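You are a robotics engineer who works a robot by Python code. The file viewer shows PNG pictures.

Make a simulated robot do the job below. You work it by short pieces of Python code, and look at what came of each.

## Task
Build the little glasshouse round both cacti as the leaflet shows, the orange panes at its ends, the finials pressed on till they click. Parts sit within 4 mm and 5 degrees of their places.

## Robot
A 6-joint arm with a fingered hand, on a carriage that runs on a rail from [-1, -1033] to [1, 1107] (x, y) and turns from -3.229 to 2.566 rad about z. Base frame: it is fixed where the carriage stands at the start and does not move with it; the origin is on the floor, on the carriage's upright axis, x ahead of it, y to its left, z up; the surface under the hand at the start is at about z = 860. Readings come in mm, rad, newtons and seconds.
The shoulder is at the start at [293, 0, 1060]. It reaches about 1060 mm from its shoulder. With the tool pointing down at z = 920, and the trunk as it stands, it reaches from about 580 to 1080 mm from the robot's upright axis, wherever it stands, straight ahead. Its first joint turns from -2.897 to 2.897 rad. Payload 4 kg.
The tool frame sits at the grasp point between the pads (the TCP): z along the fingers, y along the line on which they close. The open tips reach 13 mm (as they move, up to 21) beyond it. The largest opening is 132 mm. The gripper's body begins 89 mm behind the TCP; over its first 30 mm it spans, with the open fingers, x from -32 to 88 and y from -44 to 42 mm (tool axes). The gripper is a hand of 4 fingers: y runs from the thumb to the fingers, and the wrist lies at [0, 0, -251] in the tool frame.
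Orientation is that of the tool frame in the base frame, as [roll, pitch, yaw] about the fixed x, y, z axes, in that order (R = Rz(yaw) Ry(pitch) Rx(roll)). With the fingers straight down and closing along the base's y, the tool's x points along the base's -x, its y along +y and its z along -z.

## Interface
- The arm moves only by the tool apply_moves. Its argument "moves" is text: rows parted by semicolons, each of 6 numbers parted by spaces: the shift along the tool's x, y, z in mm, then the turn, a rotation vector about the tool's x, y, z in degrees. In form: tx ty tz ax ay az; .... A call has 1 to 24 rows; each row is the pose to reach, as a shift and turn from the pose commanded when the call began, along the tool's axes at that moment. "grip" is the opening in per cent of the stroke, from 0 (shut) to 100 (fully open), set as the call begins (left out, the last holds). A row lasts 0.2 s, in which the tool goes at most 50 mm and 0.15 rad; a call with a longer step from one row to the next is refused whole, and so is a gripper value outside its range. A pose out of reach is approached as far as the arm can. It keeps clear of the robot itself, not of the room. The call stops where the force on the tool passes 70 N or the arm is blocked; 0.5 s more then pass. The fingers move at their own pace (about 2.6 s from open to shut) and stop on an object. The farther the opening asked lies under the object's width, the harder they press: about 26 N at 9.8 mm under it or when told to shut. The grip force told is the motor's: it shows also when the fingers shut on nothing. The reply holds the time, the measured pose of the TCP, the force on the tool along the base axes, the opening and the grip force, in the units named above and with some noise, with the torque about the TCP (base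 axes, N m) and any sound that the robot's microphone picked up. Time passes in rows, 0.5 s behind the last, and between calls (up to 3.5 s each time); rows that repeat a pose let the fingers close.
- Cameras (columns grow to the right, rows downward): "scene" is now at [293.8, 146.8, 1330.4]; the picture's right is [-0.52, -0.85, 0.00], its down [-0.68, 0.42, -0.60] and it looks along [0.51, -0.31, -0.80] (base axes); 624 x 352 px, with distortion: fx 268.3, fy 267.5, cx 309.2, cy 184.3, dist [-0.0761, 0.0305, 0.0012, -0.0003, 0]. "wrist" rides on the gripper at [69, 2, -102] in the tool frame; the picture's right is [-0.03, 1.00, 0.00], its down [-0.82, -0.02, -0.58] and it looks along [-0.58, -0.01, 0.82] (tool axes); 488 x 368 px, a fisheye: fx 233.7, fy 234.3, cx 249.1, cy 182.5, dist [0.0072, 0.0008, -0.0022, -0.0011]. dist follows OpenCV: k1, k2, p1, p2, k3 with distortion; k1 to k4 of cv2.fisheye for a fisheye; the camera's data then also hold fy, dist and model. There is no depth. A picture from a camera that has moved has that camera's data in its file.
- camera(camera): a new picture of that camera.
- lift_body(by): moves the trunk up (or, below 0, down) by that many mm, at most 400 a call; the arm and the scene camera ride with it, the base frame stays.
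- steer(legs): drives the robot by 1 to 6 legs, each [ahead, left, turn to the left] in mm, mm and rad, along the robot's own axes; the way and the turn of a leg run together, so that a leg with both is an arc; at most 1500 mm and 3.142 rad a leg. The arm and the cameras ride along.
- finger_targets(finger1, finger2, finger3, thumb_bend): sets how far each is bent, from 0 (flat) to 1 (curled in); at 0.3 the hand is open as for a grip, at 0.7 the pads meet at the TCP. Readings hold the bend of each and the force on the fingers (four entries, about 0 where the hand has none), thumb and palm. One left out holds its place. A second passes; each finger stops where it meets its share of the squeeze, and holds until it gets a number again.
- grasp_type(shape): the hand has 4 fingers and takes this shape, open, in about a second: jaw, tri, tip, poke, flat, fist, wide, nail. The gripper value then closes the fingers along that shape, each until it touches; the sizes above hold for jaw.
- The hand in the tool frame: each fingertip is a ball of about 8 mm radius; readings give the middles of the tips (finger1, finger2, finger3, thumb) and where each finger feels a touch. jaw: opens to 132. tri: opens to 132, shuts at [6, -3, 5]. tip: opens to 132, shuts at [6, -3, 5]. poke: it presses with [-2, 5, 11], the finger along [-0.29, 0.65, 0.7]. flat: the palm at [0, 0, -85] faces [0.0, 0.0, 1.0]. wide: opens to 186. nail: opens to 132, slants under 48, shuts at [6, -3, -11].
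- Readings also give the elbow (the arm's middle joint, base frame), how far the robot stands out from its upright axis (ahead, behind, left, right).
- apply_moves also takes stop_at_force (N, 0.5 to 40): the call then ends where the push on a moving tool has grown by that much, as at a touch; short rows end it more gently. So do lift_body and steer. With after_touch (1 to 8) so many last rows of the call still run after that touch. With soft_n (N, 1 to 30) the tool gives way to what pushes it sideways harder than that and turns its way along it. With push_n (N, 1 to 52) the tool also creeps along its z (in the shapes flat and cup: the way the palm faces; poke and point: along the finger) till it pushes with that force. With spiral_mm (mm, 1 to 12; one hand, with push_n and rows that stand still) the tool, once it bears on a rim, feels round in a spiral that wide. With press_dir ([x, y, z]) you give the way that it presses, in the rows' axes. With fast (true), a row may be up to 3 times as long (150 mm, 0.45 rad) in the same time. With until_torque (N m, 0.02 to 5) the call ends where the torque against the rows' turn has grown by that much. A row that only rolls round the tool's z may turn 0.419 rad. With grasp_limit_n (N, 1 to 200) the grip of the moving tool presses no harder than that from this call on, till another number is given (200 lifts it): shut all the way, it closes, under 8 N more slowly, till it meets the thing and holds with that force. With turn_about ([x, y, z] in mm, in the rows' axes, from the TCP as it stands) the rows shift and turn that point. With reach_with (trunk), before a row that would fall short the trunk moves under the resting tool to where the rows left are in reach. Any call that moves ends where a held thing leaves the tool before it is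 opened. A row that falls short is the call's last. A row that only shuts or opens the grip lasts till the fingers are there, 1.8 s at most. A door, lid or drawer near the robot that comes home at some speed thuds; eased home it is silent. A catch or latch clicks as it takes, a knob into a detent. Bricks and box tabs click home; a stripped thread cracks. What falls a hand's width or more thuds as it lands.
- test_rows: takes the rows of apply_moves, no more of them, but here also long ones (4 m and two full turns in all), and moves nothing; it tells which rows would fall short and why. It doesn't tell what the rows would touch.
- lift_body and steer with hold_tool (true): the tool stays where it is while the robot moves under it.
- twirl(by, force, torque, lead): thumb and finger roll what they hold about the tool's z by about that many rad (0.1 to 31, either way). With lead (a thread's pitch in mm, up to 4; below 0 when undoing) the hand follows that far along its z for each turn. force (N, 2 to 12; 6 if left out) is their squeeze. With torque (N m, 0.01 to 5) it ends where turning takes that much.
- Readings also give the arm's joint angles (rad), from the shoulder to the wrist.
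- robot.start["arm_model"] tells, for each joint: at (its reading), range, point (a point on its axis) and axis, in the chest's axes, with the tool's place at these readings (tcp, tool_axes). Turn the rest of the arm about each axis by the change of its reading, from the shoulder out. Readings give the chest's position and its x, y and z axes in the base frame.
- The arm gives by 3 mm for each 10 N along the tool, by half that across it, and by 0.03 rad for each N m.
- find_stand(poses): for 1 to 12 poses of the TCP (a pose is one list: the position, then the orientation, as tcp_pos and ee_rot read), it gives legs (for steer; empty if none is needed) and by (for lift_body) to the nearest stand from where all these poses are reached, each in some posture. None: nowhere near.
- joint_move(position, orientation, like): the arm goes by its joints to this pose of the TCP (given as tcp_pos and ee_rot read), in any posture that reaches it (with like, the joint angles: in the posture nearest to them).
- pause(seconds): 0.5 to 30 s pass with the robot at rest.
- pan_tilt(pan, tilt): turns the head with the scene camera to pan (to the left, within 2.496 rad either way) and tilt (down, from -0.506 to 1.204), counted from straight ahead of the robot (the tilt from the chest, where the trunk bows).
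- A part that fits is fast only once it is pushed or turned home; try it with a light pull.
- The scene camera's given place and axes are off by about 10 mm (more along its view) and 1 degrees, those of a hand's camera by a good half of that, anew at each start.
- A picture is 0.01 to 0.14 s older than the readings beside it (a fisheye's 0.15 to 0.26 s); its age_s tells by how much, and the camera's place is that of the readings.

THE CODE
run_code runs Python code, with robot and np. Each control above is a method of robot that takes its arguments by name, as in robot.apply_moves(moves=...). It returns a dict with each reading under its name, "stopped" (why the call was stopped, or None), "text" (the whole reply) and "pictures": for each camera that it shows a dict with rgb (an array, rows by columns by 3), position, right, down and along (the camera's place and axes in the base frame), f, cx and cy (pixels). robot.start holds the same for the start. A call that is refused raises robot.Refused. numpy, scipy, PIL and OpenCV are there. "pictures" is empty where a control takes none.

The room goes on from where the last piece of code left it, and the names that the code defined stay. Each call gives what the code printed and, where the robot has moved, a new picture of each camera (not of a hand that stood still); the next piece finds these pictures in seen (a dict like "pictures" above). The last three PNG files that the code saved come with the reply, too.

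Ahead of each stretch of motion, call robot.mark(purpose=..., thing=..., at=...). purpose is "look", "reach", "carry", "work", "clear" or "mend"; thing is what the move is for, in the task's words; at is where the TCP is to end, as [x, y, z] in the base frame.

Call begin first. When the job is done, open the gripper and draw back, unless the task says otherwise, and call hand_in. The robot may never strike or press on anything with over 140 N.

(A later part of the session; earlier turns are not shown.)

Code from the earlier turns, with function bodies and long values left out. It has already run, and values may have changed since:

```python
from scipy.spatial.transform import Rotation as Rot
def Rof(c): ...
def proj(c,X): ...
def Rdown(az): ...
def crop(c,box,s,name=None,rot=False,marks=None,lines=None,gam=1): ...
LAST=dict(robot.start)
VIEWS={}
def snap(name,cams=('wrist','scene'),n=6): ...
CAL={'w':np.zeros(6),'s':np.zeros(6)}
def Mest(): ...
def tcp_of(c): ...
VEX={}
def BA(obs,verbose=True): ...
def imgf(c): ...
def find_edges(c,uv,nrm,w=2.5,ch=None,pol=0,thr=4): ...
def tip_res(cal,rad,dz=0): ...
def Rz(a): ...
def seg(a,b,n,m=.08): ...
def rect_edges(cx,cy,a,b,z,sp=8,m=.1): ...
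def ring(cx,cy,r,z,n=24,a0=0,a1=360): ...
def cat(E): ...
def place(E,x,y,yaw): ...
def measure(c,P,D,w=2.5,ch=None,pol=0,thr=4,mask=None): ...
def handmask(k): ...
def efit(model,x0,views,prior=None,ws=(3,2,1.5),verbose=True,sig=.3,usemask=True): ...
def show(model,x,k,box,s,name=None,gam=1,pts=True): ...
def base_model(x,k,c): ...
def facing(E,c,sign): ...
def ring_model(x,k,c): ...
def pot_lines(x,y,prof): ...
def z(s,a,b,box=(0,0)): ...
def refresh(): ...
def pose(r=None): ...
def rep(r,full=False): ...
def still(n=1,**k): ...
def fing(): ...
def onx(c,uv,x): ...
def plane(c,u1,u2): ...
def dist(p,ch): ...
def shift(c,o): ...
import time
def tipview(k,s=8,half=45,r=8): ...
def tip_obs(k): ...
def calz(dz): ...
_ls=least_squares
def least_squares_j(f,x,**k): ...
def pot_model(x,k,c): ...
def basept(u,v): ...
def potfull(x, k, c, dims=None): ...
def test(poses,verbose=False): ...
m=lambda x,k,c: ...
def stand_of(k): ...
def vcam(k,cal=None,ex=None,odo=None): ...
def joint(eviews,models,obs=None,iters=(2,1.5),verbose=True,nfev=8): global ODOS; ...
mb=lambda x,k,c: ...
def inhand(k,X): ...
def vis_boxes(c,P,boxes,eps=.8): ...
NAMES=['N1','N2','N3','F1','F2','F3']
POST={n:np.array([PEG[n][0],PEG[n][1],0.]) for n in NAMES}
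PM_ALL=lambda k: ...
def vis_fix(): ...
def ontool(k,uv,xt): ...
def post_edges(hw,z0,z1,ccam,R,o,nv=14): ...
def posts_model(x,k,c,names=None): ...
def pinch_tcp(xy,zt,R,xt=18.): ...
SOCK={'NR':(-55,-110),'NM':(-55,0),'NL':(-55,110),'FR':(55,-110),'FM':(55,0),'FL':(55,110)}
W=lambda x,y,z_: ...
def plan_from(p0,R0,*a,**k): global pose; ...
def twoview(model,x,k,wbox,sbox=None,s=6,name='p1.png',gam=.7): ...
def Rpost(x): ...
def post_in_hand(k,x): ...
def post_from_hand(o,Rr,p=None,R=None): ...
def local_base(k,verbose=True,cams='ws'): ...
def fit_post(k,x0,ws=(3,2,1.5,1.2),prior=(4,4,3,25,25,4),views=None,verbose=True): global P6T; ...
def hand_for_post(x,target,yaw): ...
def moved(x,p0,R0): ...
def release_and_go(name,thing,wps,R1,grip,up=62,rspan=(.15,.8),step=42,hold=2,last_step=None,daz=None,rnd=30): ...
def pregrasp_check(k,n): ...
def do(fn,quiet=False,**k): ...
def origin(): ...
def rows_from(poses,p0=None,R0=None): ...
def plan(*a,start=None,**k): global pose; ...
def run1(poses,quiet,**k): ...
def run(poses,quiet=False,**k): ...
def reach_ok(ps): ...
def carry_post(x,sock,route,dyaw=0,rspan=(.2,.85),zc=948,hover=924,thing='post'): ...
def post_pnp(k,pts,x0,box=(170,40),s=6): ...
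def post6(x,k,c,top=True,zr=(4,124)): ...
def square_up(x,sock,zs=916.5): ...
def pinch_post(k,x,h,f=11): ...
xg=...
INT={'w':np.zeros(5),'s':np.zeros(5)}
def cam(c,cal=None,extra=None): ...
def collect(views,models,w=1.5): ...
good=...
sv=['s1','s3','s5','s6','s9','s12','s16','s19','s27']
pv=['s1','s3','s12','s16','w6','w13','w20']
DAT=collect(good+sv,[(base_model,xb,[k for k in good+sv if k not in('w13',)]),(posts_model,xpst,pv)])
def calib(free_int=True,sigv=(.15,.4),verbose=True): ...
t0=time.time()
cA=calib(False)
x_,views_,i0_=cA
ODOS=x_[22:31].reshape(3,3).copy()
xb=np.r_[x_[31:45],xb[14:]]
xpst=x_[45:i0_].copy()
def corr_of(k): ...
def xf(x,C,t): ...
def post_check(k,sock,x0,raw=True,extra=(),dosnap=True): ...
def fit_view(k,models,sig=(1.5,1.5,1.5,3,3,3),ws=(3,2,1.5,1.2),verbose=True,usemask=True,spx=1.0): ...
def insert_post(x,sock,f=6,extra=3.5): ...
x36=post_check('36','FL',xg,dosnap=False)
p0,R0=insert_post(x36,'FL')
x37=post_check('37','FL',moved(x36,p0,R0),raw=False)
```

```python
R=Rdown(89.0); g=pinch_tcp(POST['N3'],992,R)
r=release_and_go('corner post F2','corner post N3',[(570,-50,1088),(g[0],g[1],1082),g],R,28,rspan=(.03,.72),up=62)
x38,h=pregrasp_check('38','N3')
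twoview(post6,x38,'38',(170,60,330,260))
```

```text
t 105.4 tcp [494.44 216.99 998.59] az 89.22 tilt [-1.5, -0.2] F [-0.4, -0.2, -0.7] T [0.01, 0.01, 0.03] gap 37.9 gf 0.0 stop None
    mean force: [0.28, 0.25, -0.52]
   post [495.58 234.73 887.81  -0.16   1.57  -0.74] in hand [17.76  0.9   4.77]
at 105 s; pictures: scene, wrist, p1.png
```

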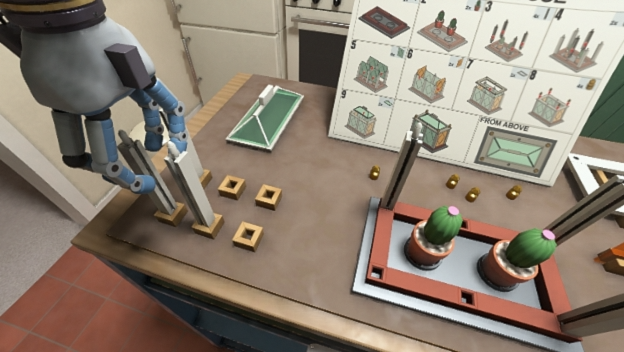

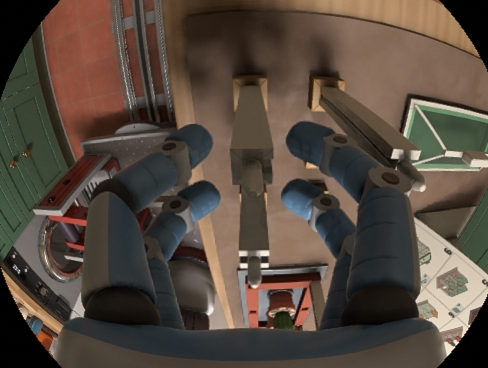

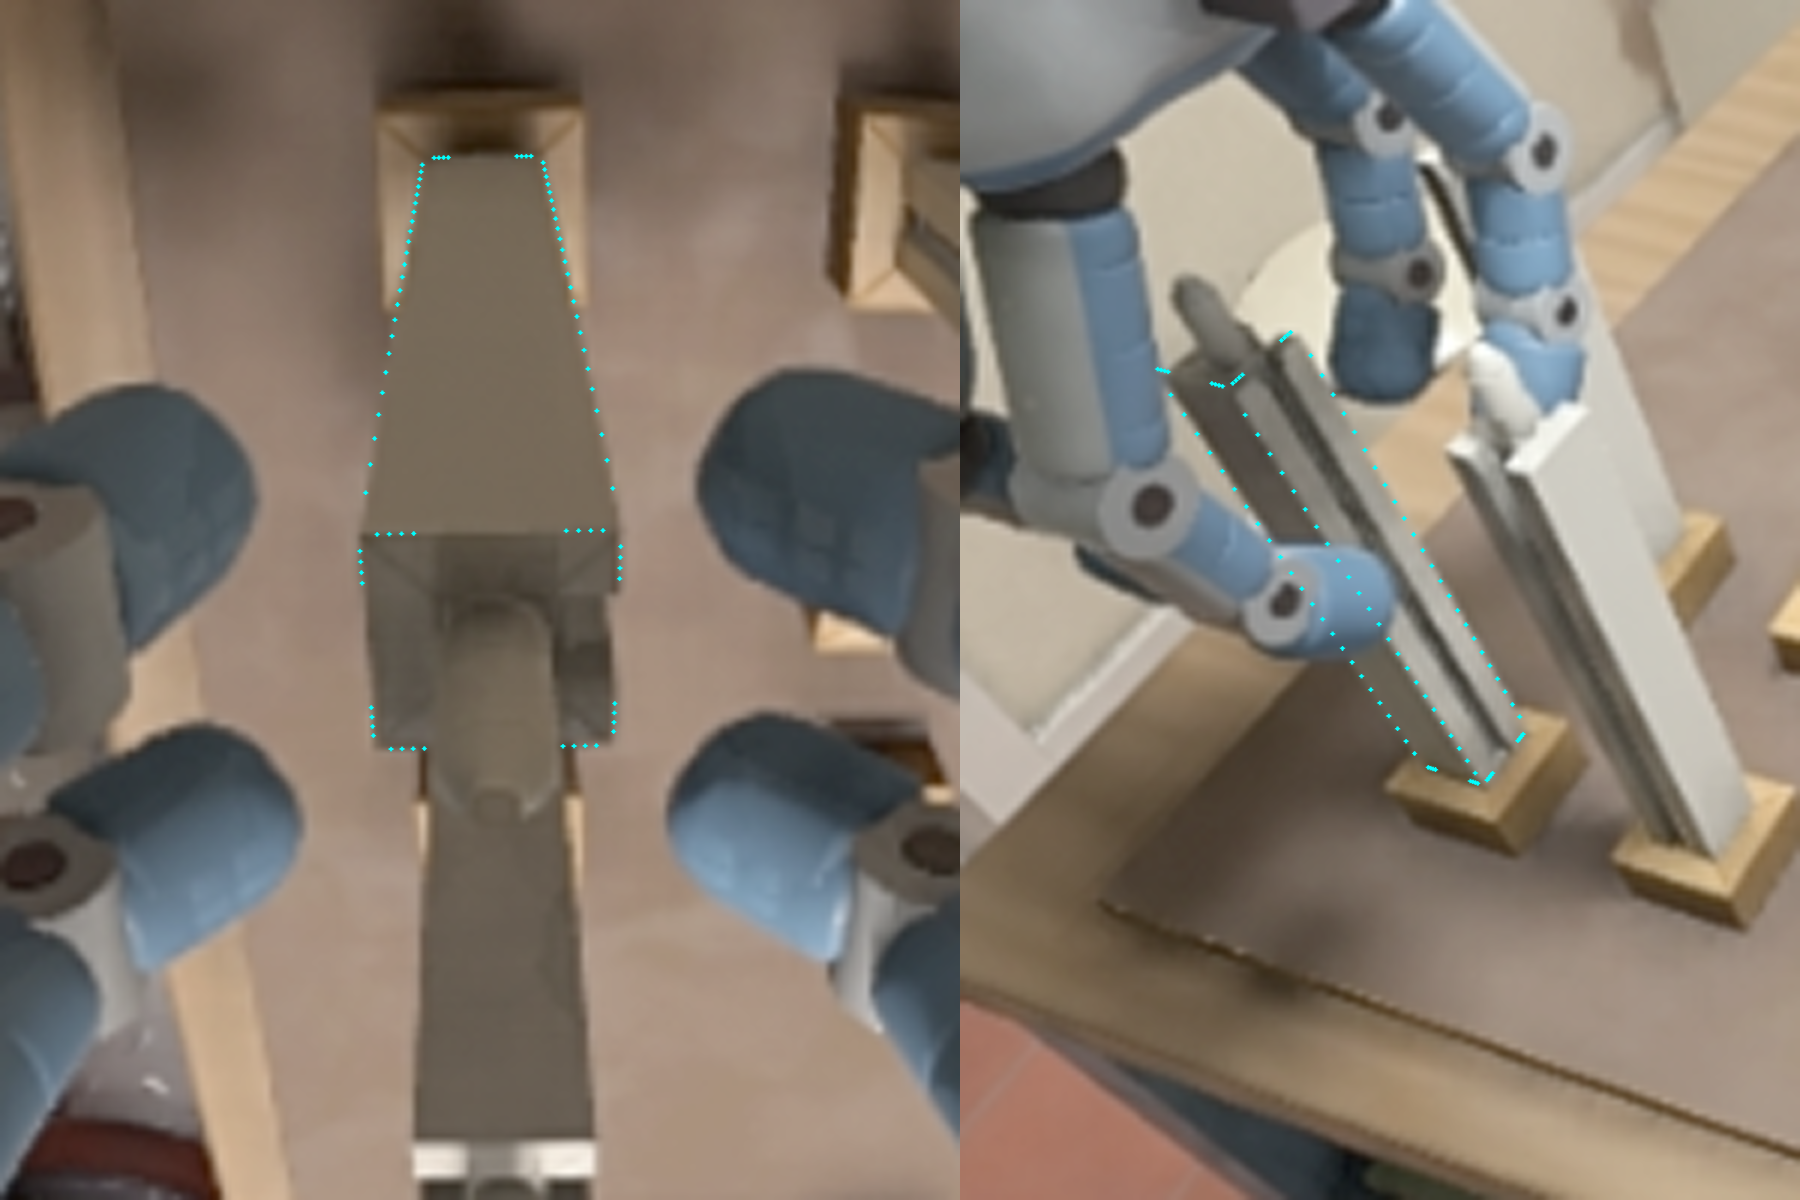

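```python
def pinch_post(k,x,h,f=11):
    p,R=pose(); e=np.array([h[0]-18,h[1],0])
    if np.linalg.norm(e)>1.2: r=run([(p+R@e,R)]*11,grip=0,grasp_limit_n=f)
    else: r=still(4,grip=0,grasp_limit_n=f)
    if min(LAST['finger forces'][0],LAST['finger forces'][4])<.6*f: r=still(2)
    fing(); snap(k)
    x=fit_post(k,x+[0,0,1.2,0,0,0],prior=(3,3,2,25,15,4),ws=(4,3,2,1.5,1.2),verbose=False); print('   post',x); return x
x39=pinch_post('39',x38,h)
twoview(post6,x39,'39',(170,60,330,260),name='p2.png')
if min(LAST['finger forces'][0],LAST['finger forces'][4])>5:
    xg=carry_post(x39,'NL',[(456,215),(456,120)],zc=956,thing='corner post N3')
    x40=post_check('40','NL',xg)
    twoview(post6,x40,'40',(170,40,330,240))
```

```text
t 107.7 tcp [494.41 216.8  998.75] az 89.21 tilt [-1.5, 0.1] F [-0.8, -0.1, -0.9] T [0.01, 0.0, 0.0] gap 8.6 gf 11.3 stop None
    mean force: [-0.05, 0.09, 0.24]
    touch: [[18.8, 11.4, 3.9], -, -, [19.1, -6.7, 4.8]]
   tips [[18.3, 15.8, 3.5], [-18.4, 4.7, 4.6], [-17.9, -5.1, 4.9], [18.3, -11.9, 4.1]] ff [9.6, 0.0, 0.1, 0.0, 9.3, 0.0] bend [0.65, 0.71, 0.71, 0.66]
   post [494.72 235.24 888.01  17.78  -0.98   0.57]
rows 18
t 111.6 tcp [ 483.18  -91.18 1033.56] az 88.36 tilt [14.9, 0.6] F [-0.6, -0.9, 0.2] T [0.0, 0.02, 0.02] gap 8.6 gf 10.7 stop None
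    mean force: [0.12, 0.24, -1.06]
    touch: [[18.5, 11.3, 4.4], -, -, [19.2, -7.4, 4.4]]
   tips [[18.3, 15.8, 3.5], [-18.4, 4.7, 4.6], [-17.9, -5.1, 4.9], [18.3, -11.9, 4.1]] ff [9.4, 0.1, 0.1, 0.0, 9.0, 0.1] bend [0.65, 0.71, 0.71, 0.66]
   view w40 dpos [ 0.66 -0.63 -0.24] drot [-0.12 -0.67 -1.64] n 74 med 0.17
   post [486.89 -73.08 923.56  -5.87  -2.22  -0.61] tip err [-0.23  2.42] tip z above rim 11.8 moved by fit [ 0.6  0.3  0.9 -6.5 -0.6 -0.2]
at 112 s; pictures: scene, wrist, p2.png, p1.png
```

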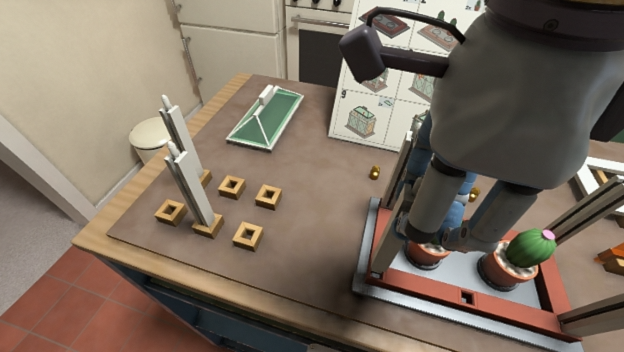

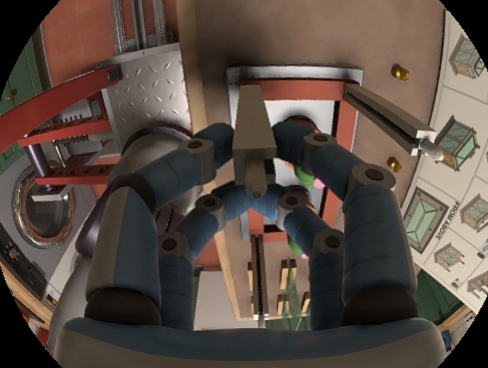

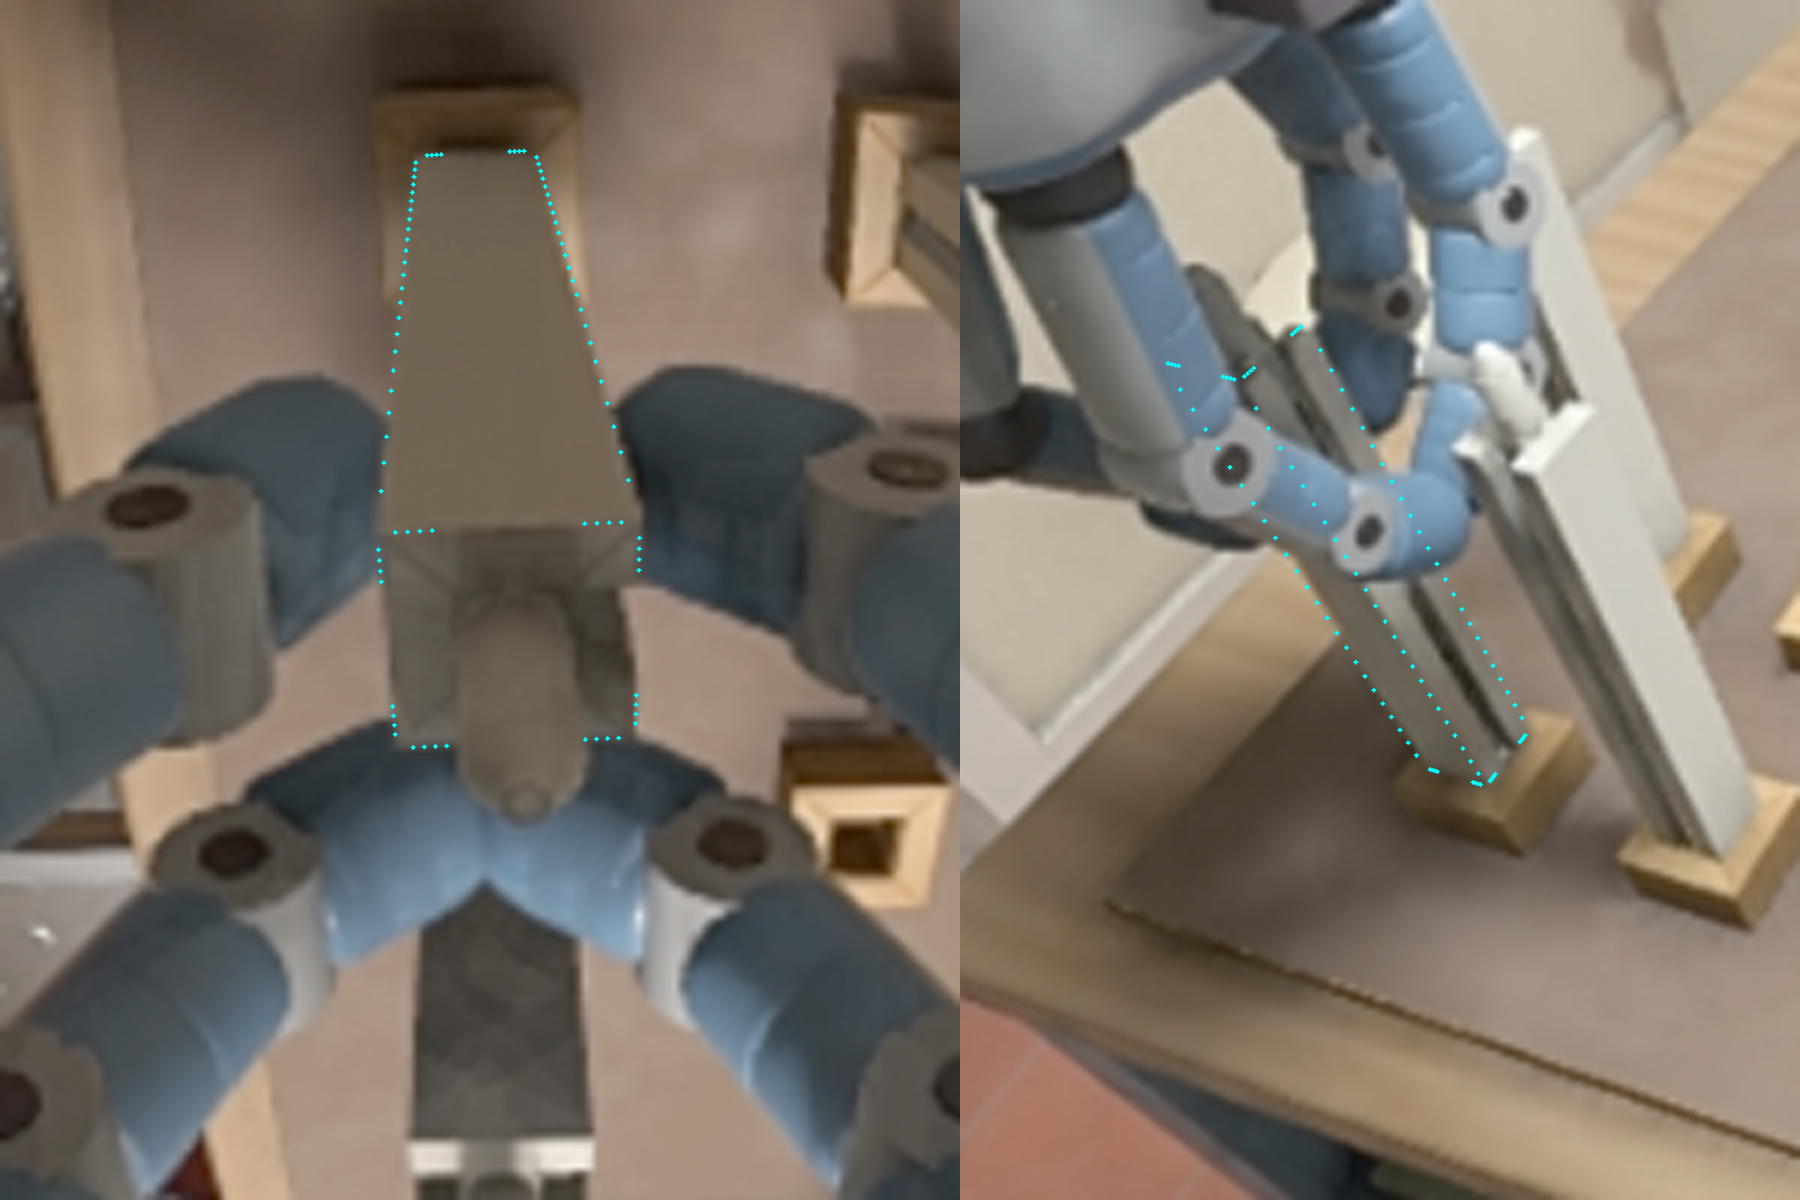

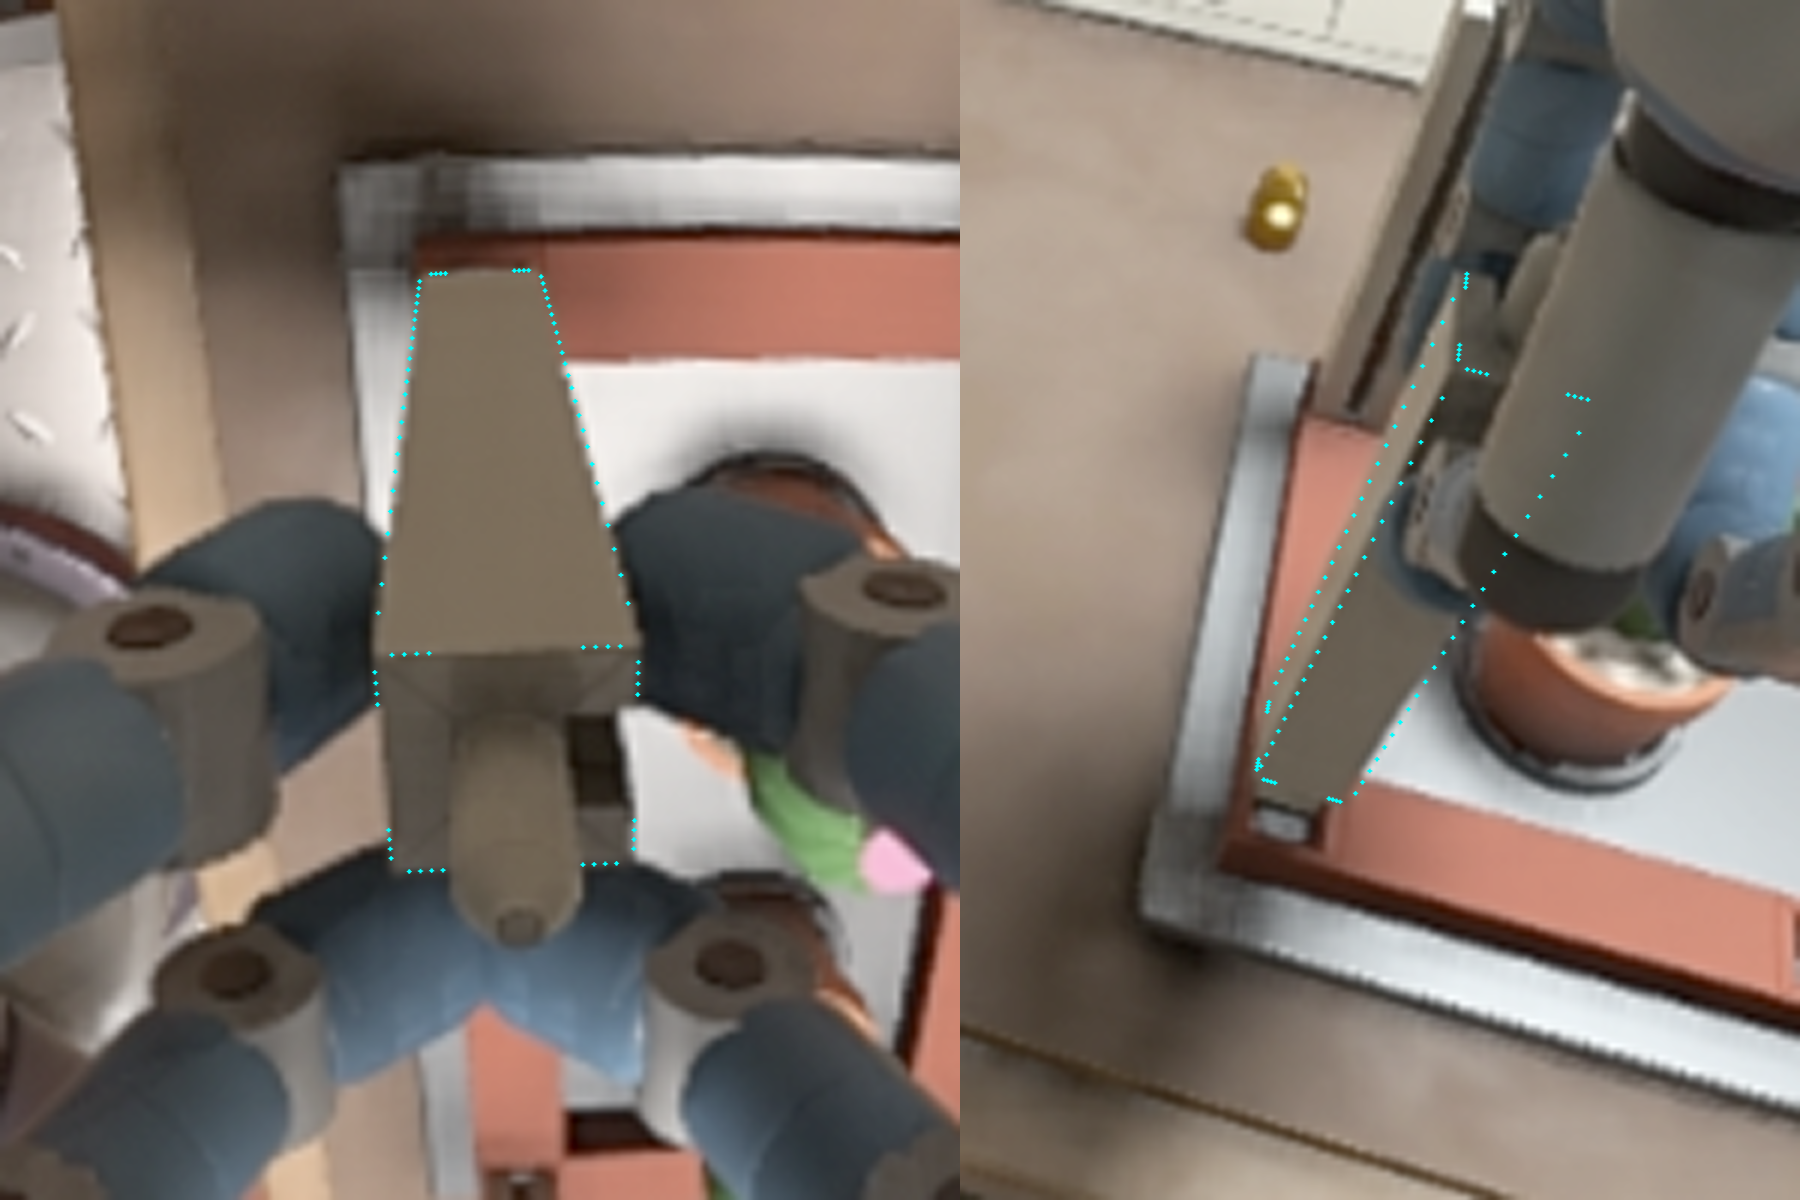

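```python
import inspect
p0,R0=insert_post(x40,'NL')
fing()
x41=post_check('41','NL',moved(x40,p0,R0),raw=False)
```

```text
t 113.8 tcp [ 485.23  -95.05 1005.91] az 88.48 tilt [15.0, 2.7] F [0.3, 0.3, 2.7] T [0.05, 0.05, 0.0] gap 8.5 gf 11.2 stop stopped in row 7: the force on the tool changed by as much as was asked; the commanded pose now lies on the row's line, as far along as the tool got
    touch: [[18.7, 10.9, 4.1], -, -, [19.6, -7.1, 3.9]]
    stopped in row 7: the force on the tool changed by as much as was asked; the commanded pose now lies on the row's line, as far along as the tool got
   went down 27.7 of 27.8
   tips [[18.3, 15.8, 3.5], [-18.4, 4.7, 4.6], [-17.9, -5.1, 4.9], [18.3, -11.9, 4.1]] ff [10.7, 0.1, 0.0, 0.1, 9.8, 0.0] bend [0.66, 0.71, 0.71, 0.66]
   view w41 dpos [-0.76 -0.39 -0.27] drot [ 0.48  1.03 -1.08] n 82 med 0.22
   post [486.95 -76.1  896.82  -2.03  -5.61  -0.48] tip err [-0.24 -0.55] tip z above rim -15.0 moved by fit [-2.   0.6  0.9  3.9 -1.3  0. ]
at 114 s; pictures: scene, wrist
```

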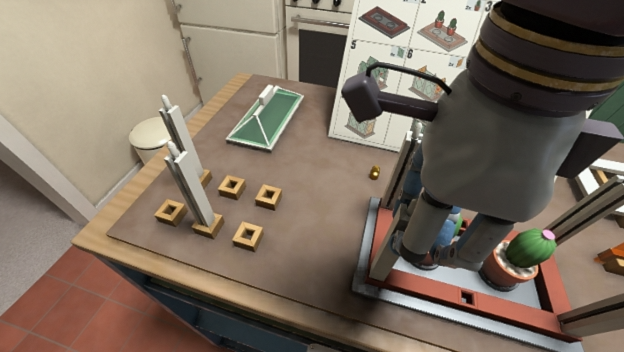

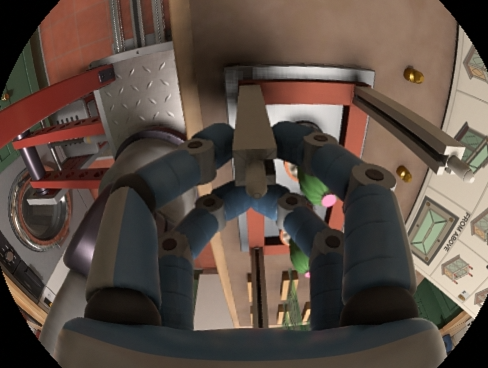

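```python
R1=Rdown(179); t=pinch_tcp(POST['N2'][:2],992,R1); p,R=pose()
print(t, reach_ok([(t+[0,0,70],R1),(t,R1)]), reach_ok([(np.r_[pinch_tcp(basept(*SOCK['NM']),0,Rdown(90))[:2]+[-35,q],1060],Rdown(90)) for q in (150,100,50,0)]+[(pinch_tcp(basept(*SOCK['NM']),1001,Rdown(90)),Rdown(90))]))
r=release_and_go('corner post','middle post',[np.r_[t[:2],1070],t],R1,28)
x,h=pregrasp_check('42','N2')
```

```text
[513.19 169.04 997.  ] True True
t 119.6 tcp [511.44 166.29 995.55] az 178.69 tilt [-3.1, -0.9] F [0.0, 0.4, 0.2] T [0.02, 0.01, 0.0] gap 38.2 gf 0.1 stop None
    mean force: [-0.07, -0.5, -0.54]
   post [494.71 168.29 885.75   0.59  -0.63  -0.57] in hand [16.76  1.61  3.85]
at 120 s; pictures: scene, wrist
```

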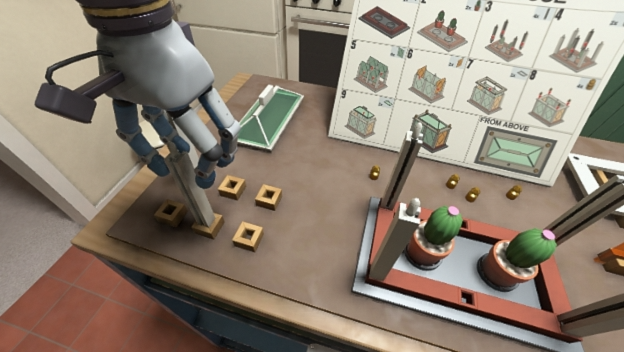

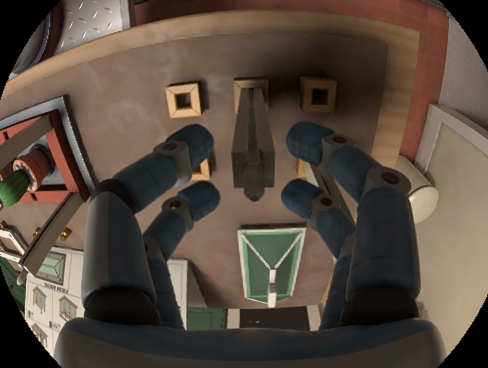

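```python
robot.mark(purpose='reach',thing='middle post',at=list(pose()[0]))
x43=pinch_post('43',x,h)
crop(VIEWS['w43'],(190,60,320,230),6,'a.png',gam=.6)
```

```text
t 121.9 tcp [512.36 169.8  996.14] az 178.69 tilt [-3.0, 1.1] F [0.5, -0.5, 0.2] T [-0.03, 0.0, 0.01] gap 11.2 gf 10.9 stop None
    mean force: [0.12, 0.04, -0.02]
    touch: [[17.7, 9.5, 4.3], -, -, [17.5, -9.3, 4.2]]
   tips [[18.3, 14.3, 3.9], [-18.2, 4.9, 3.9], [-17.6, -4.5, 2.8], [18.3, -15.3, 3.6]] ff [8.4, 0.1, 0.0, 0.0, 8.4, 0.0] bend [0.67, 0.71, 0.71, 0.65]
   post [493.46 168.61 887.82   6.19  10.02  -0.42]
at 122 s; pictures: scene, wrist, a.png
```

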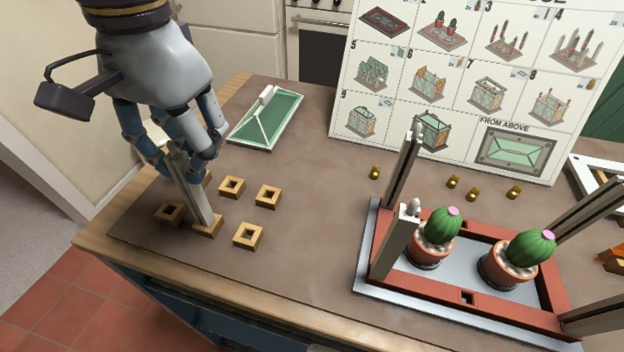

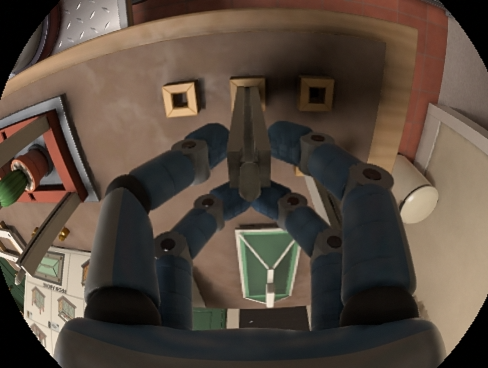

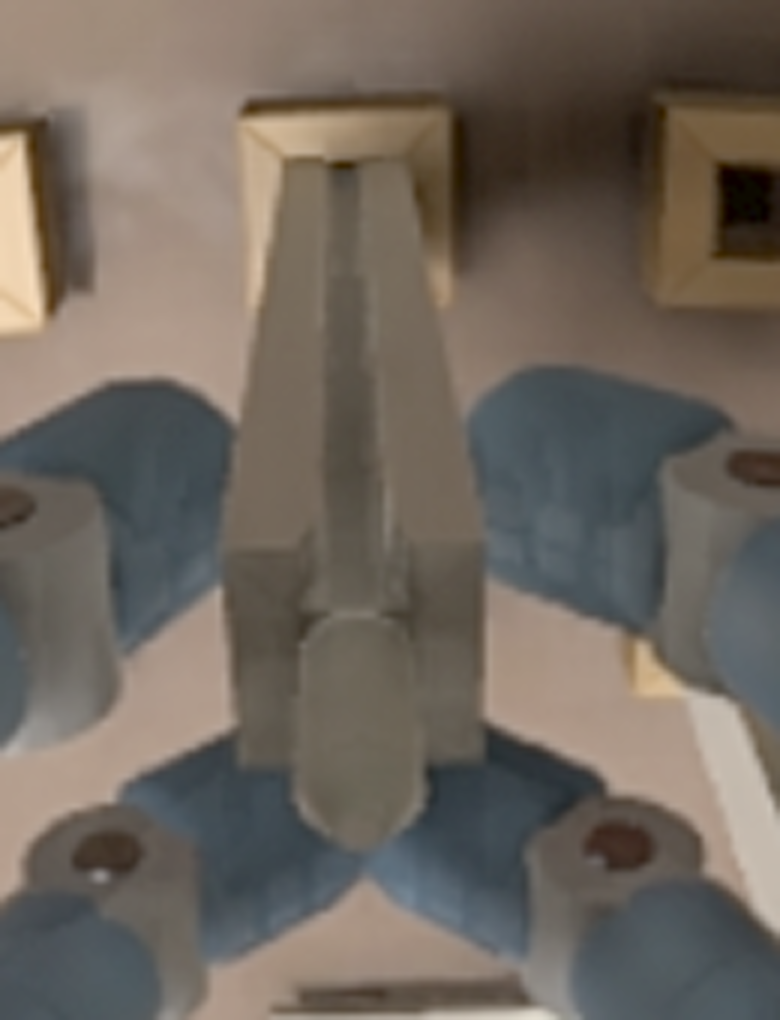

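```python
xp=carry_post(x43,'NM',[(453,10),(453,-135)],dyaw=-90,rspan=(.04,.5),zc=952,thing='middle post')
print(xp)
x44=post_check('44','NM',xp)
```

```text
rows 24
t 126.8 tcp [ 488.01 -201.37 1033.74] az 89.06 tilt [10.6, -8.9] F [0.1, 0.1, -0.5] T [0.04, -0.01, 0.02] gap 11.1 gf 10.7 stop None
    mean force: [0.31, -0.39, -0.7]
    touch: [[17.9, 8.4, 3.7], -, -, [17.8, -8.9, 4.2]]
   tips [[18.3, 14.3, 3.9], [-18.2, 4.9, 3.9], [-17.6, -4.5, 2.8], [18.3, -15.3, 3.6]] ff [8.6, 0.0, 0.0, 0.1, 8.6, 0.1] bend [0.67, 0.71, 0.71, 0.65]
[ 487.74 -183.77  925.21    0.54    5.73  -90.05]
   view w44 dpos [-0.44 -0.71  0.04] drot [ 0.22  0.87 -0.82] n 92 med 0.13
   post [ 487.45 -184.27  925.98   -4.31    4.27  -90.78] tip err [0.68 1.12] tip z above rim 14.2 moved by fit [ 0.4  0.2  0.7 -5.7 -1.2 -0.7]
at 127 s; pictures: scene, wrist
```

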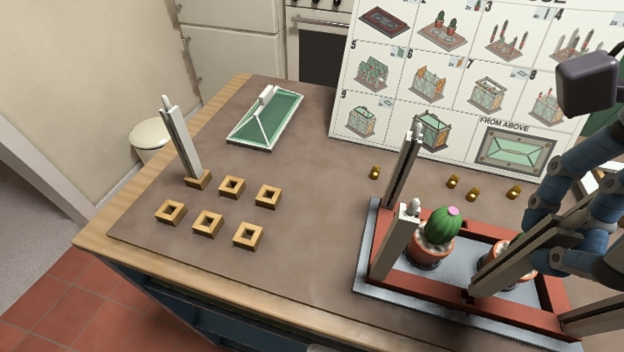

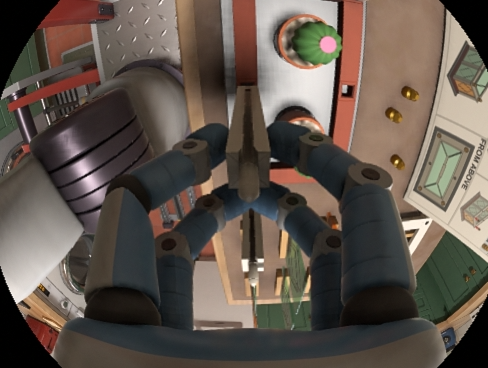

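```python
p0,R0=insert_post(x44,'NM')
fing()
x45=post_check('45','NM',moved(x44,p0,R0),raw=False)
```

```text
t 129.1 tcp [ 488.66 -204.59 1004.17] az 89.07 tilt [11.8, -9.2] F [0.1, 0.1, 0.4] T [0.01, 0.02, -0.02] gap 11.2 gf 10.7 stop stopped in row 8: the force on the tool changed by as much as was asked; the commanded pose now lies on the row's line, as far along as the tool got
    touch: [[17.9, 7.6, 4.3], -, -, [18.0, -9.9, 4.1]]
    stopped in row 8: the force on the tool changed by as much as was asked; the commanded pose now lies on the row's line, as far along as the tool got
   went down 29.6 of 30.2
   tips [[18.3, 14.3, 3.9], [-18.2, 4.9, 3.9], [-17.6, -4.5, 2.8], [18.3, -15.3, 3.6]] ff [9.1, 0.1, 0.0, 0.0, 9.2, 0.0] bend [0.67, 0.71, 0.71, 0.65]
   view w45 dpos [ 0.43 -0.12  0.18] drot [ 0.14  0.05 -0.25] n 80 med 0.17
   post [ 487.18 -186.24  897.     13.71   -3.51  -90.6 ] tip err [ 0.12 -0.72] tip z above rim -14.8 moved by fit [-1.1  1.3  0.6 19.3 -8.1  0.2]
at 129 s; pictures: scene, wrist
```

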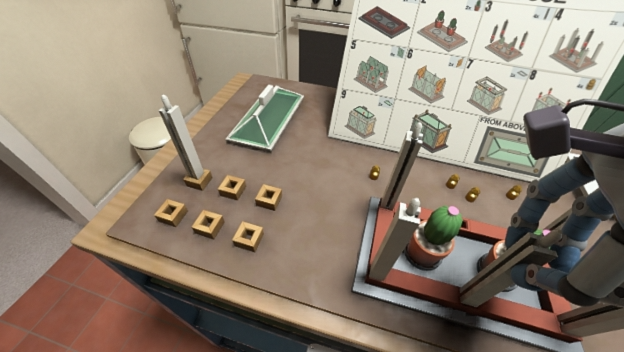

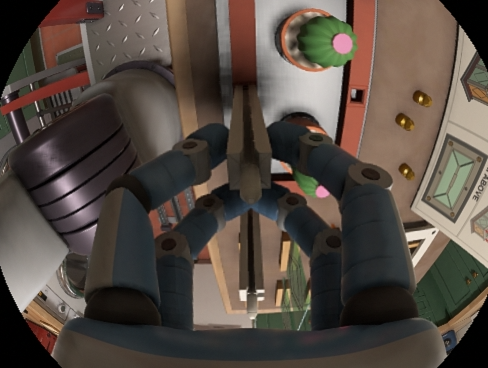

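```python
R1=Rdown(179); t=pinch_tcp(POST['F3'][:2],992,R1); p,R=pose()
ok=reach_ok([(t+[0,0,70],R1),(t,R1)]); print(t,ok)
if ok:
    r=release_and_go('middle post','middle post',[np.r_[t[:2],1074],t],R1,28,up=68,rspan=(.1,.75))
    x,h=pregrasp_check('46','F3')
```

```text
[588.38 233.67 997.  ] True
t 135.4 tcp [588.45 233.26 999.78] az 179.04 tilt [3.1, 1.0] F [0.0, -0.4, 0.7] T [0.03, 0.02, 0.01] gap 37.0 gf 0.1 stop None
    mean force: [-0.23, -0.03, -0.11]
   post [569.1  232.4  885.96   0.14  -1.64  -1.9 ] in hand [19.36 -1.19  7.76]
at 135 s; pictures: scene, wrist
```

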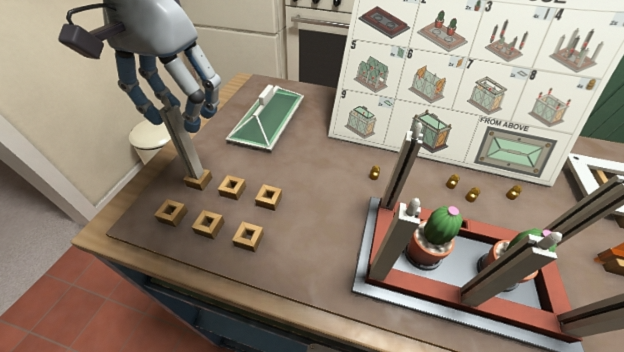

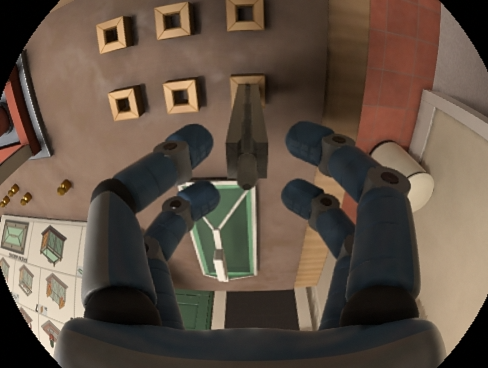

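```python
robot.mark(purpose='reach',thing='middle post',at=list(pose()[0]))
x47=pinch_post('47',x,h)
crop(VIEWS['w47'],(190,60,320,230),5,'a.png',gam=.6)
```

```text
t 137.8 tcp [586.18 232.19 998.58] az 179.05 tilt [2.9, 2.1] F [-0.5, 0.6, 1.2] T [-0.01, -0.01, -0.01] gap 6.7 gf 11.3 stop None
    mean force: [-0.11, 0.13, 0.06]
    touch: [[18.0, 11.1, 4.0], -, -, [18.1, -7.4, 5.1]]
   tips [[18.3, 16.6, 3.9], [-18.5, 6.1, 5.4], [-18.2, -3.7, 4.6], [18.1, -11.9, 4.6]] ff [9.0, 0.0, 0.1, 0.1, 9.1, 0.0] bend [0.65, 0.71, 0.71, 0.67]
   post [568.23 232.98 886.82   5.34  15.23  -1.22]
at 138 s; pictures: scene, wrist, a.png
```

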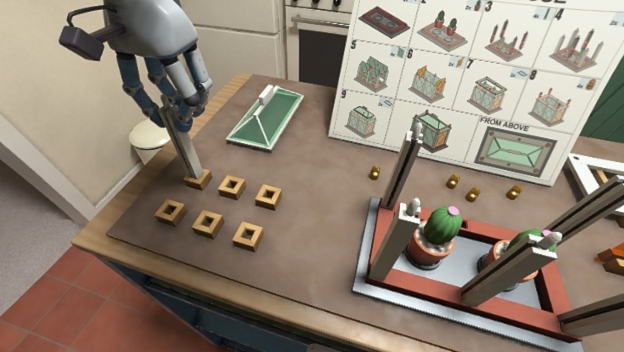

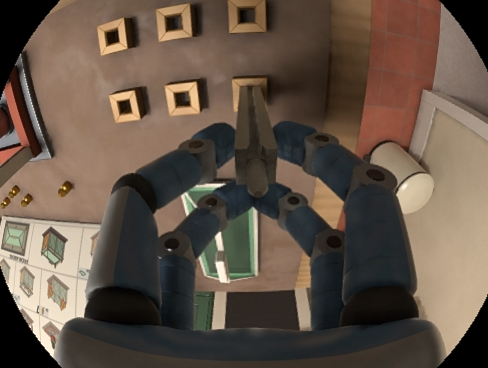

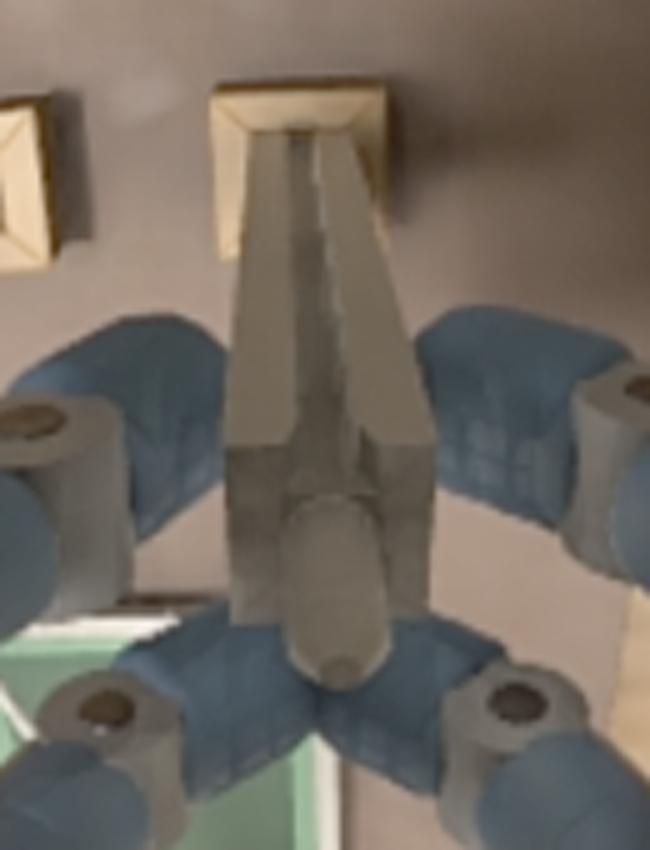

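```python
xp=carry_post(x47,'FM',[(632,10),(632,-135)],dyaw=-90,rspan=(.04,.55),zc=952,thing='middle post')
print(xp)
x48=post_check('48','FM',xp)
```

```text
rows 25
t 143.3 tcp [ 594.97 -201.62 1037.9 ] az 89.90 tilt [13.5, -9.3] F [-0.1, 0.4, -0.5] T [0.0, 0.02, -0.01] gap 7.0 gf 10.9 stop None
    mean force: [-0.06, -0.62, -0.36]
    touch: [[17.7, 10.9, 4.3], -, -, [17.4, -6.9, 4.5]]
   tips [[18.3, 16.6, 3.9], [-18.5, 6.1, 5.4], [-18.2, -3.7, 4.6], [18.1, -11.9, 4.6]] ff [9.3, 0.0, 0.0, 0.0, 9.2, 0.0] bend [0.65, 0.71, 0.71, 0.67]
[ 596.76 -184.37  926.04    3.96    1.24  -90.38]
   view w48 dpos [-0.37  0.11  0.18] drot [1.07 0.34 1.08] n 78 med 0.16
   post [ 597.08 -183.76  926.58   -4.28   -0.42  -90.84] tip err [0.32 2.1 ] tip z above rim 14.8 moved by fit [ 0.7  0.3  0.4 -8.6 -0.6 -0.5]
at 143 s; pictures: scene, wrist
```

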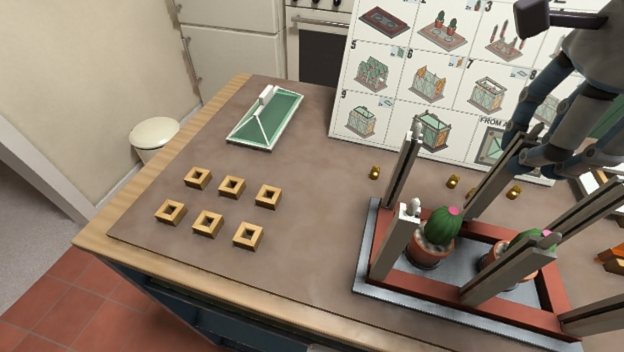

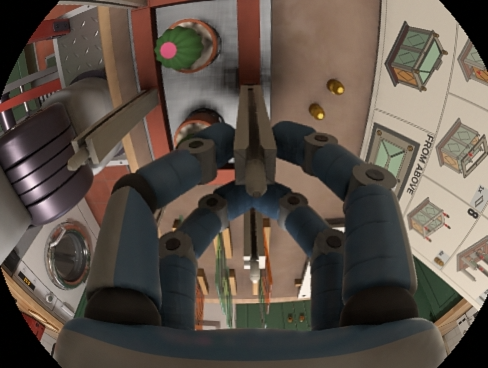

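```python
p0,R0=insert_post(x48,'FM')
fing()
x49=post_check('49','FM',moved(x48,p0,R0),raw=False)
```

```text
t 145.5 tcp [ 594.13 -204.74 1006.67] az 90.02 tilt [13.6, -4.7] F [0.5, 0.6, -0.8] T [-0.03, 0.0, 0.0] gap 7.4 gf 11.0 stop stopped in row 8: the force on the tool changed by as much as was asked; the commanded pose now lies on the row's line, as far along as the tool got
    touch: [[18.3, 10.7, 4.3], -, -, [18.1, -6.7, 4.3]]
    stopped in row 8: the force on the tool changed by as much as was asked; the commanded pose now lies on the row's line, as far along as the tool got
   went down 31.2 of 30.8
   tips [[17.6, 15.7, 3.6], [-18.5, 6.1, 5.4], [-18.2, -3.7, 4.6], [18.6, -11.8, 3.8]] ff [8.5, 0.0, 0.0, 0.1, 8.6, 0.0] bend [0.66, 0.71, 0.71, 0.67]
   view w49 dpos [ 0.72 -0.31  0.68] drot [-0.56 -0.76 -0.43] n 67 med 0.17
   post [ 597.03 -185.64  897.85   -1.56   -9.16  -90.35] tip err [0.22 0.35] tip z above rim -13.9 moved by fit [ 0.8  0.7  2.4  2.8 -4.2  0.4]
at 146 s; pictures: scene, wrist
```

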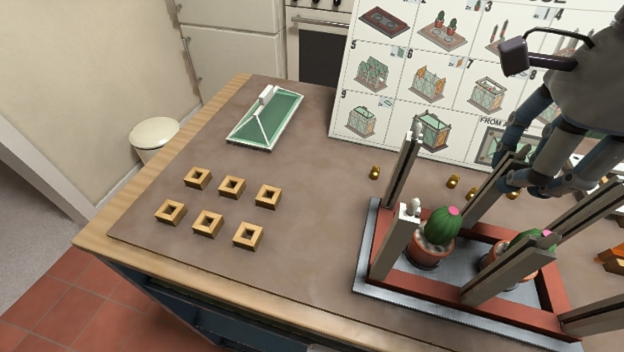

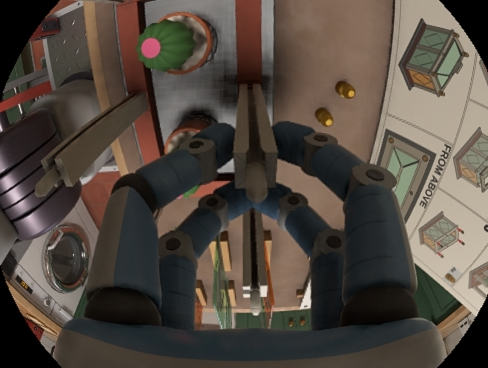

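```python
for k in sorted(VIEWS,key=lambda k:(k[0],int(''.join(ch for ch in k if ch.isdigit()) or 0))):
    try:
        c=vcam(k); uv=proj(c,np.array([[555,-450,990],[555,-600,990],[555,-525,900]],float)); H,W=c['rgb'].shape[:2]
        d=(np.array([555,-525,950])-c['position'])@c['along']
        if d>0 and (uv[:,0]>0).all() and (uv[:,0]<W).all() and (uv[:,1]>0).all() and (uv[:,1]<H).all(): print(k,np.round(c['position']),np.round(c['along'],2),uv.round().tolist())
    except Exception as e: print(k,'err',e)
```

```text
s0 [ 288.  140. 1327.] [ 0.49 -0.33 -0.81] [[462.0, 85.0], [500.0, 69.0], [464.0, 107.0]]
s1 [ 288.  140. 1327.] [ 0.49 -0.33 -0.81] [[462.0, 86.0], [500.0, 70.0], [464.0, 108.0]]
s2 [ 288.  140. 1327.] [ 0.49 -0.33 -0.81] [[462.0, 85.0], [500.0, 69.0], [464.0, 107.0]]
s3 [ 315.  140. 1178.] [ 0.49 -0.33 -0.81] [[513.0, 21.0], [557.0, 7.0], [507.0, 59.0]]
s4 [ 314.  140. 1178.] [ 0.49 -0.33 -0.81] [[513.0, 21.0], [557.0, 6.0], [507.0, 59.0]]
s5 [ 312. -176. 1208.] [ 0.49 -0.33 -0.81] [[379.0, 81.0], [446.0, 58.0], [399.0, 114.0]]
w16 [ 541.  -62. 1145.] [ 0.02 -0.58 -0.82] [[252.0, 318.0], [250.0, 342.0], [251.0, 293.0]]
w19 [ 538.  -64. 1133.] [ 0.01 -0.58 -0.82] [[256.0, 324.0], [253.0, 346.0], [254.0, 297.0]]
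w20 [ 573.  174. 1169.] [-0.02 -0.57 -0.82] [[251.0, 343.0], [252.0, 355.0], [251.0, 322.0]]
w24 [ 489. -241. 1143.] [-0.02 -0.58 -0.82] [[315.0, 254.0], [299.0, 309.0], [297.0, 238.0]]
w25 [ 489. -244. 1132.] [-0.04 -0.58 -0.82] [[324.0, 259.0], [308.0, 314.0], [304.0, 241.0]]
w26 [ 489. -243. 1111.] [-0.04 -0.57 -0.82] [[329.0, 276.0], [310.0, 326.0], [306.0, 253.0]]
w29 [ 599. -245. 1134.] [-0.02 -0.57 -0.82] [[216.0, 265.0], [231.0, 318.0], [228.0, 245.0]]
w30 [ 606. -244. 1123.] [-0.05 -0.57 -0.82] [[212.0, 273.0], [228.0, 324.0], [227.0, 251.0]]
w31 [ 608. -245. 1106.] [-0.05 -0.57 -0.82] [[207.0, 287.0], [225.0, 335.0], [225.0, 260.0]]
w32 [ 607. -245. 1105.] [-0.05 -0.57 -0.82] [[208.0, 287.0], [226.0, 335.0], [225.0, 260.0]]
w40 [ 485.  -22. 1138.] [-0.01 -0.57 -0.82] [[298.0, 327.0], [290.0, 347.0], [289.0, 302.0]]
w41 [ 485.  -26. 1111.] [-0.01 -0.57 -0.82] [[299.0, 340.0], [291.0, 358.0], [290.0, 313.0]]
w44 [ 488. -131. 1138.] [-0.01 -0.58 -0.81] [[302.0, 301.0], [291.0, 332.0], [290.0, 276.0]]
w45 [ 490. -134. 1109.] [-0.01 -0.58 -0.81] [[304.0, 318.0], [291.0, 345.0], [291.0, 289.0]]
w48 [ 594. -131. 1142.] [ 0.   -0.58 -0.81] [[225.0, 302.0], [233.0, 333.0], [231.0, 277.0]]
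w49 [ 594. -135. 1112.] [ 0.   -0.58 -0.82] [[224.0, 320.0], [232.0, 347.0], [230.0, 290.0]]
at 146 s; pictures: none, as the robot has not moved
```

```python
for k in ['s0','s5','s6','s7','s10','s49']:
    if k in VIEWS:
        c=VIEWS[k]; print(k,np.round(c['position'],1),np.round(c['along'],3),'az',np.degrees(np.arctan2(c['along'][1],c['along'][0])).round(1), c['read'].get('chest') if 'read' in c else None)
print({k:v for k,v in LAST.items() if k not in('pictures','text')})
im=crop(vcam('s5'),(330,20,560,200),6,'a.png')
im=crop(vcam('w29'),(150,190,330,368),6,'b.png',gam=.7)
im=crop(vcam('s1'),(400,40,580,180),7,'c.png')
```

```text
s0 [ 293.8  146.8 1330.4] [ 0.51 -0.31 -0.8 ] az -31.4 None
s5 [ 318.1 -168.5 1211.1] [ 0.51 -0.31 -0.8 ] az -31.2 None
s6 [ 331.2  -99.3 1217.8] [ 0.63  0.2  -0.75] az 17.4 None
s7 [ 331.2  -99.3 1217.8] [ 0.63  0.2  -0.75] az 17.4 None
s10 [ 331.2  -99.3 1217.8] [ 0.63  0.2  -0.75] az 17.4 None
s49 [ 332.2  -16.7 1217.8] [ 0.63  0.2  -0.75] az 17.3 None
{'stopped': "stopped in row 8: the force on the tool changed by as much as was asked; the commanded pose now lies on the row's line, as far along as the tool got", 'time_s': 145.5, 'tcp_pos': [594.0, -204.0, 1006.6], 'ee_rot': [3.126, 0.009, 1.572], 'ft_force': [0.5, 0.6, -0.8], 'wrist_torque': [-0.03, 0.0, 0.0], 'finger_gap': 7.4, 'finger_force': 11.0, 'shape': 'tri', 'bend': [0.66, 0.71, 0.71, 0.67], 'finger forces': [8.5, 0.0, 0.0, 0.1, 8.6, 0.0], 'fingertips': [[17.6, 15.7, 3.6], [-18.5, 6.1, 5.4], [-18.2, -3.7, 4.6], [18.6, -11.8, 3.8]], 'touch': [[18.3, 10.7, 4.3], None, None, [18.1, -6.7, 4.3]], 'joint angles': [-0.106, -0.307, 0.0, 2.246, -0.01, 1.19, 0.112], 'elbow': [230.4, -244.3, 1357.5], "joints allow a turn about the tool's z of": [2.793, -2.967], 'trunk travel left (down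, up)': [-255.0, 373.0], 'robot x, y, heading': [0.2, -231.0, 0.002], 'stands out': [652.0, 300.0, 1571.0, 1030.0], 'chest position': [318.8, -232.7, 940.4], 'chest axes': [[1.0, 0.0018, 0.0], [-0.0018, 1.0, 0.0], [0.0, 0.0, 1.0]], 'head pan, tilt': [0.3, 0.85], 'stopped in row 8': "the force on the tool changed by as much as was asked; the commanded pose now lies on the row's line, as far along as the tool got"}
at 146 s; pictures: a.png, b.png, c.png
```

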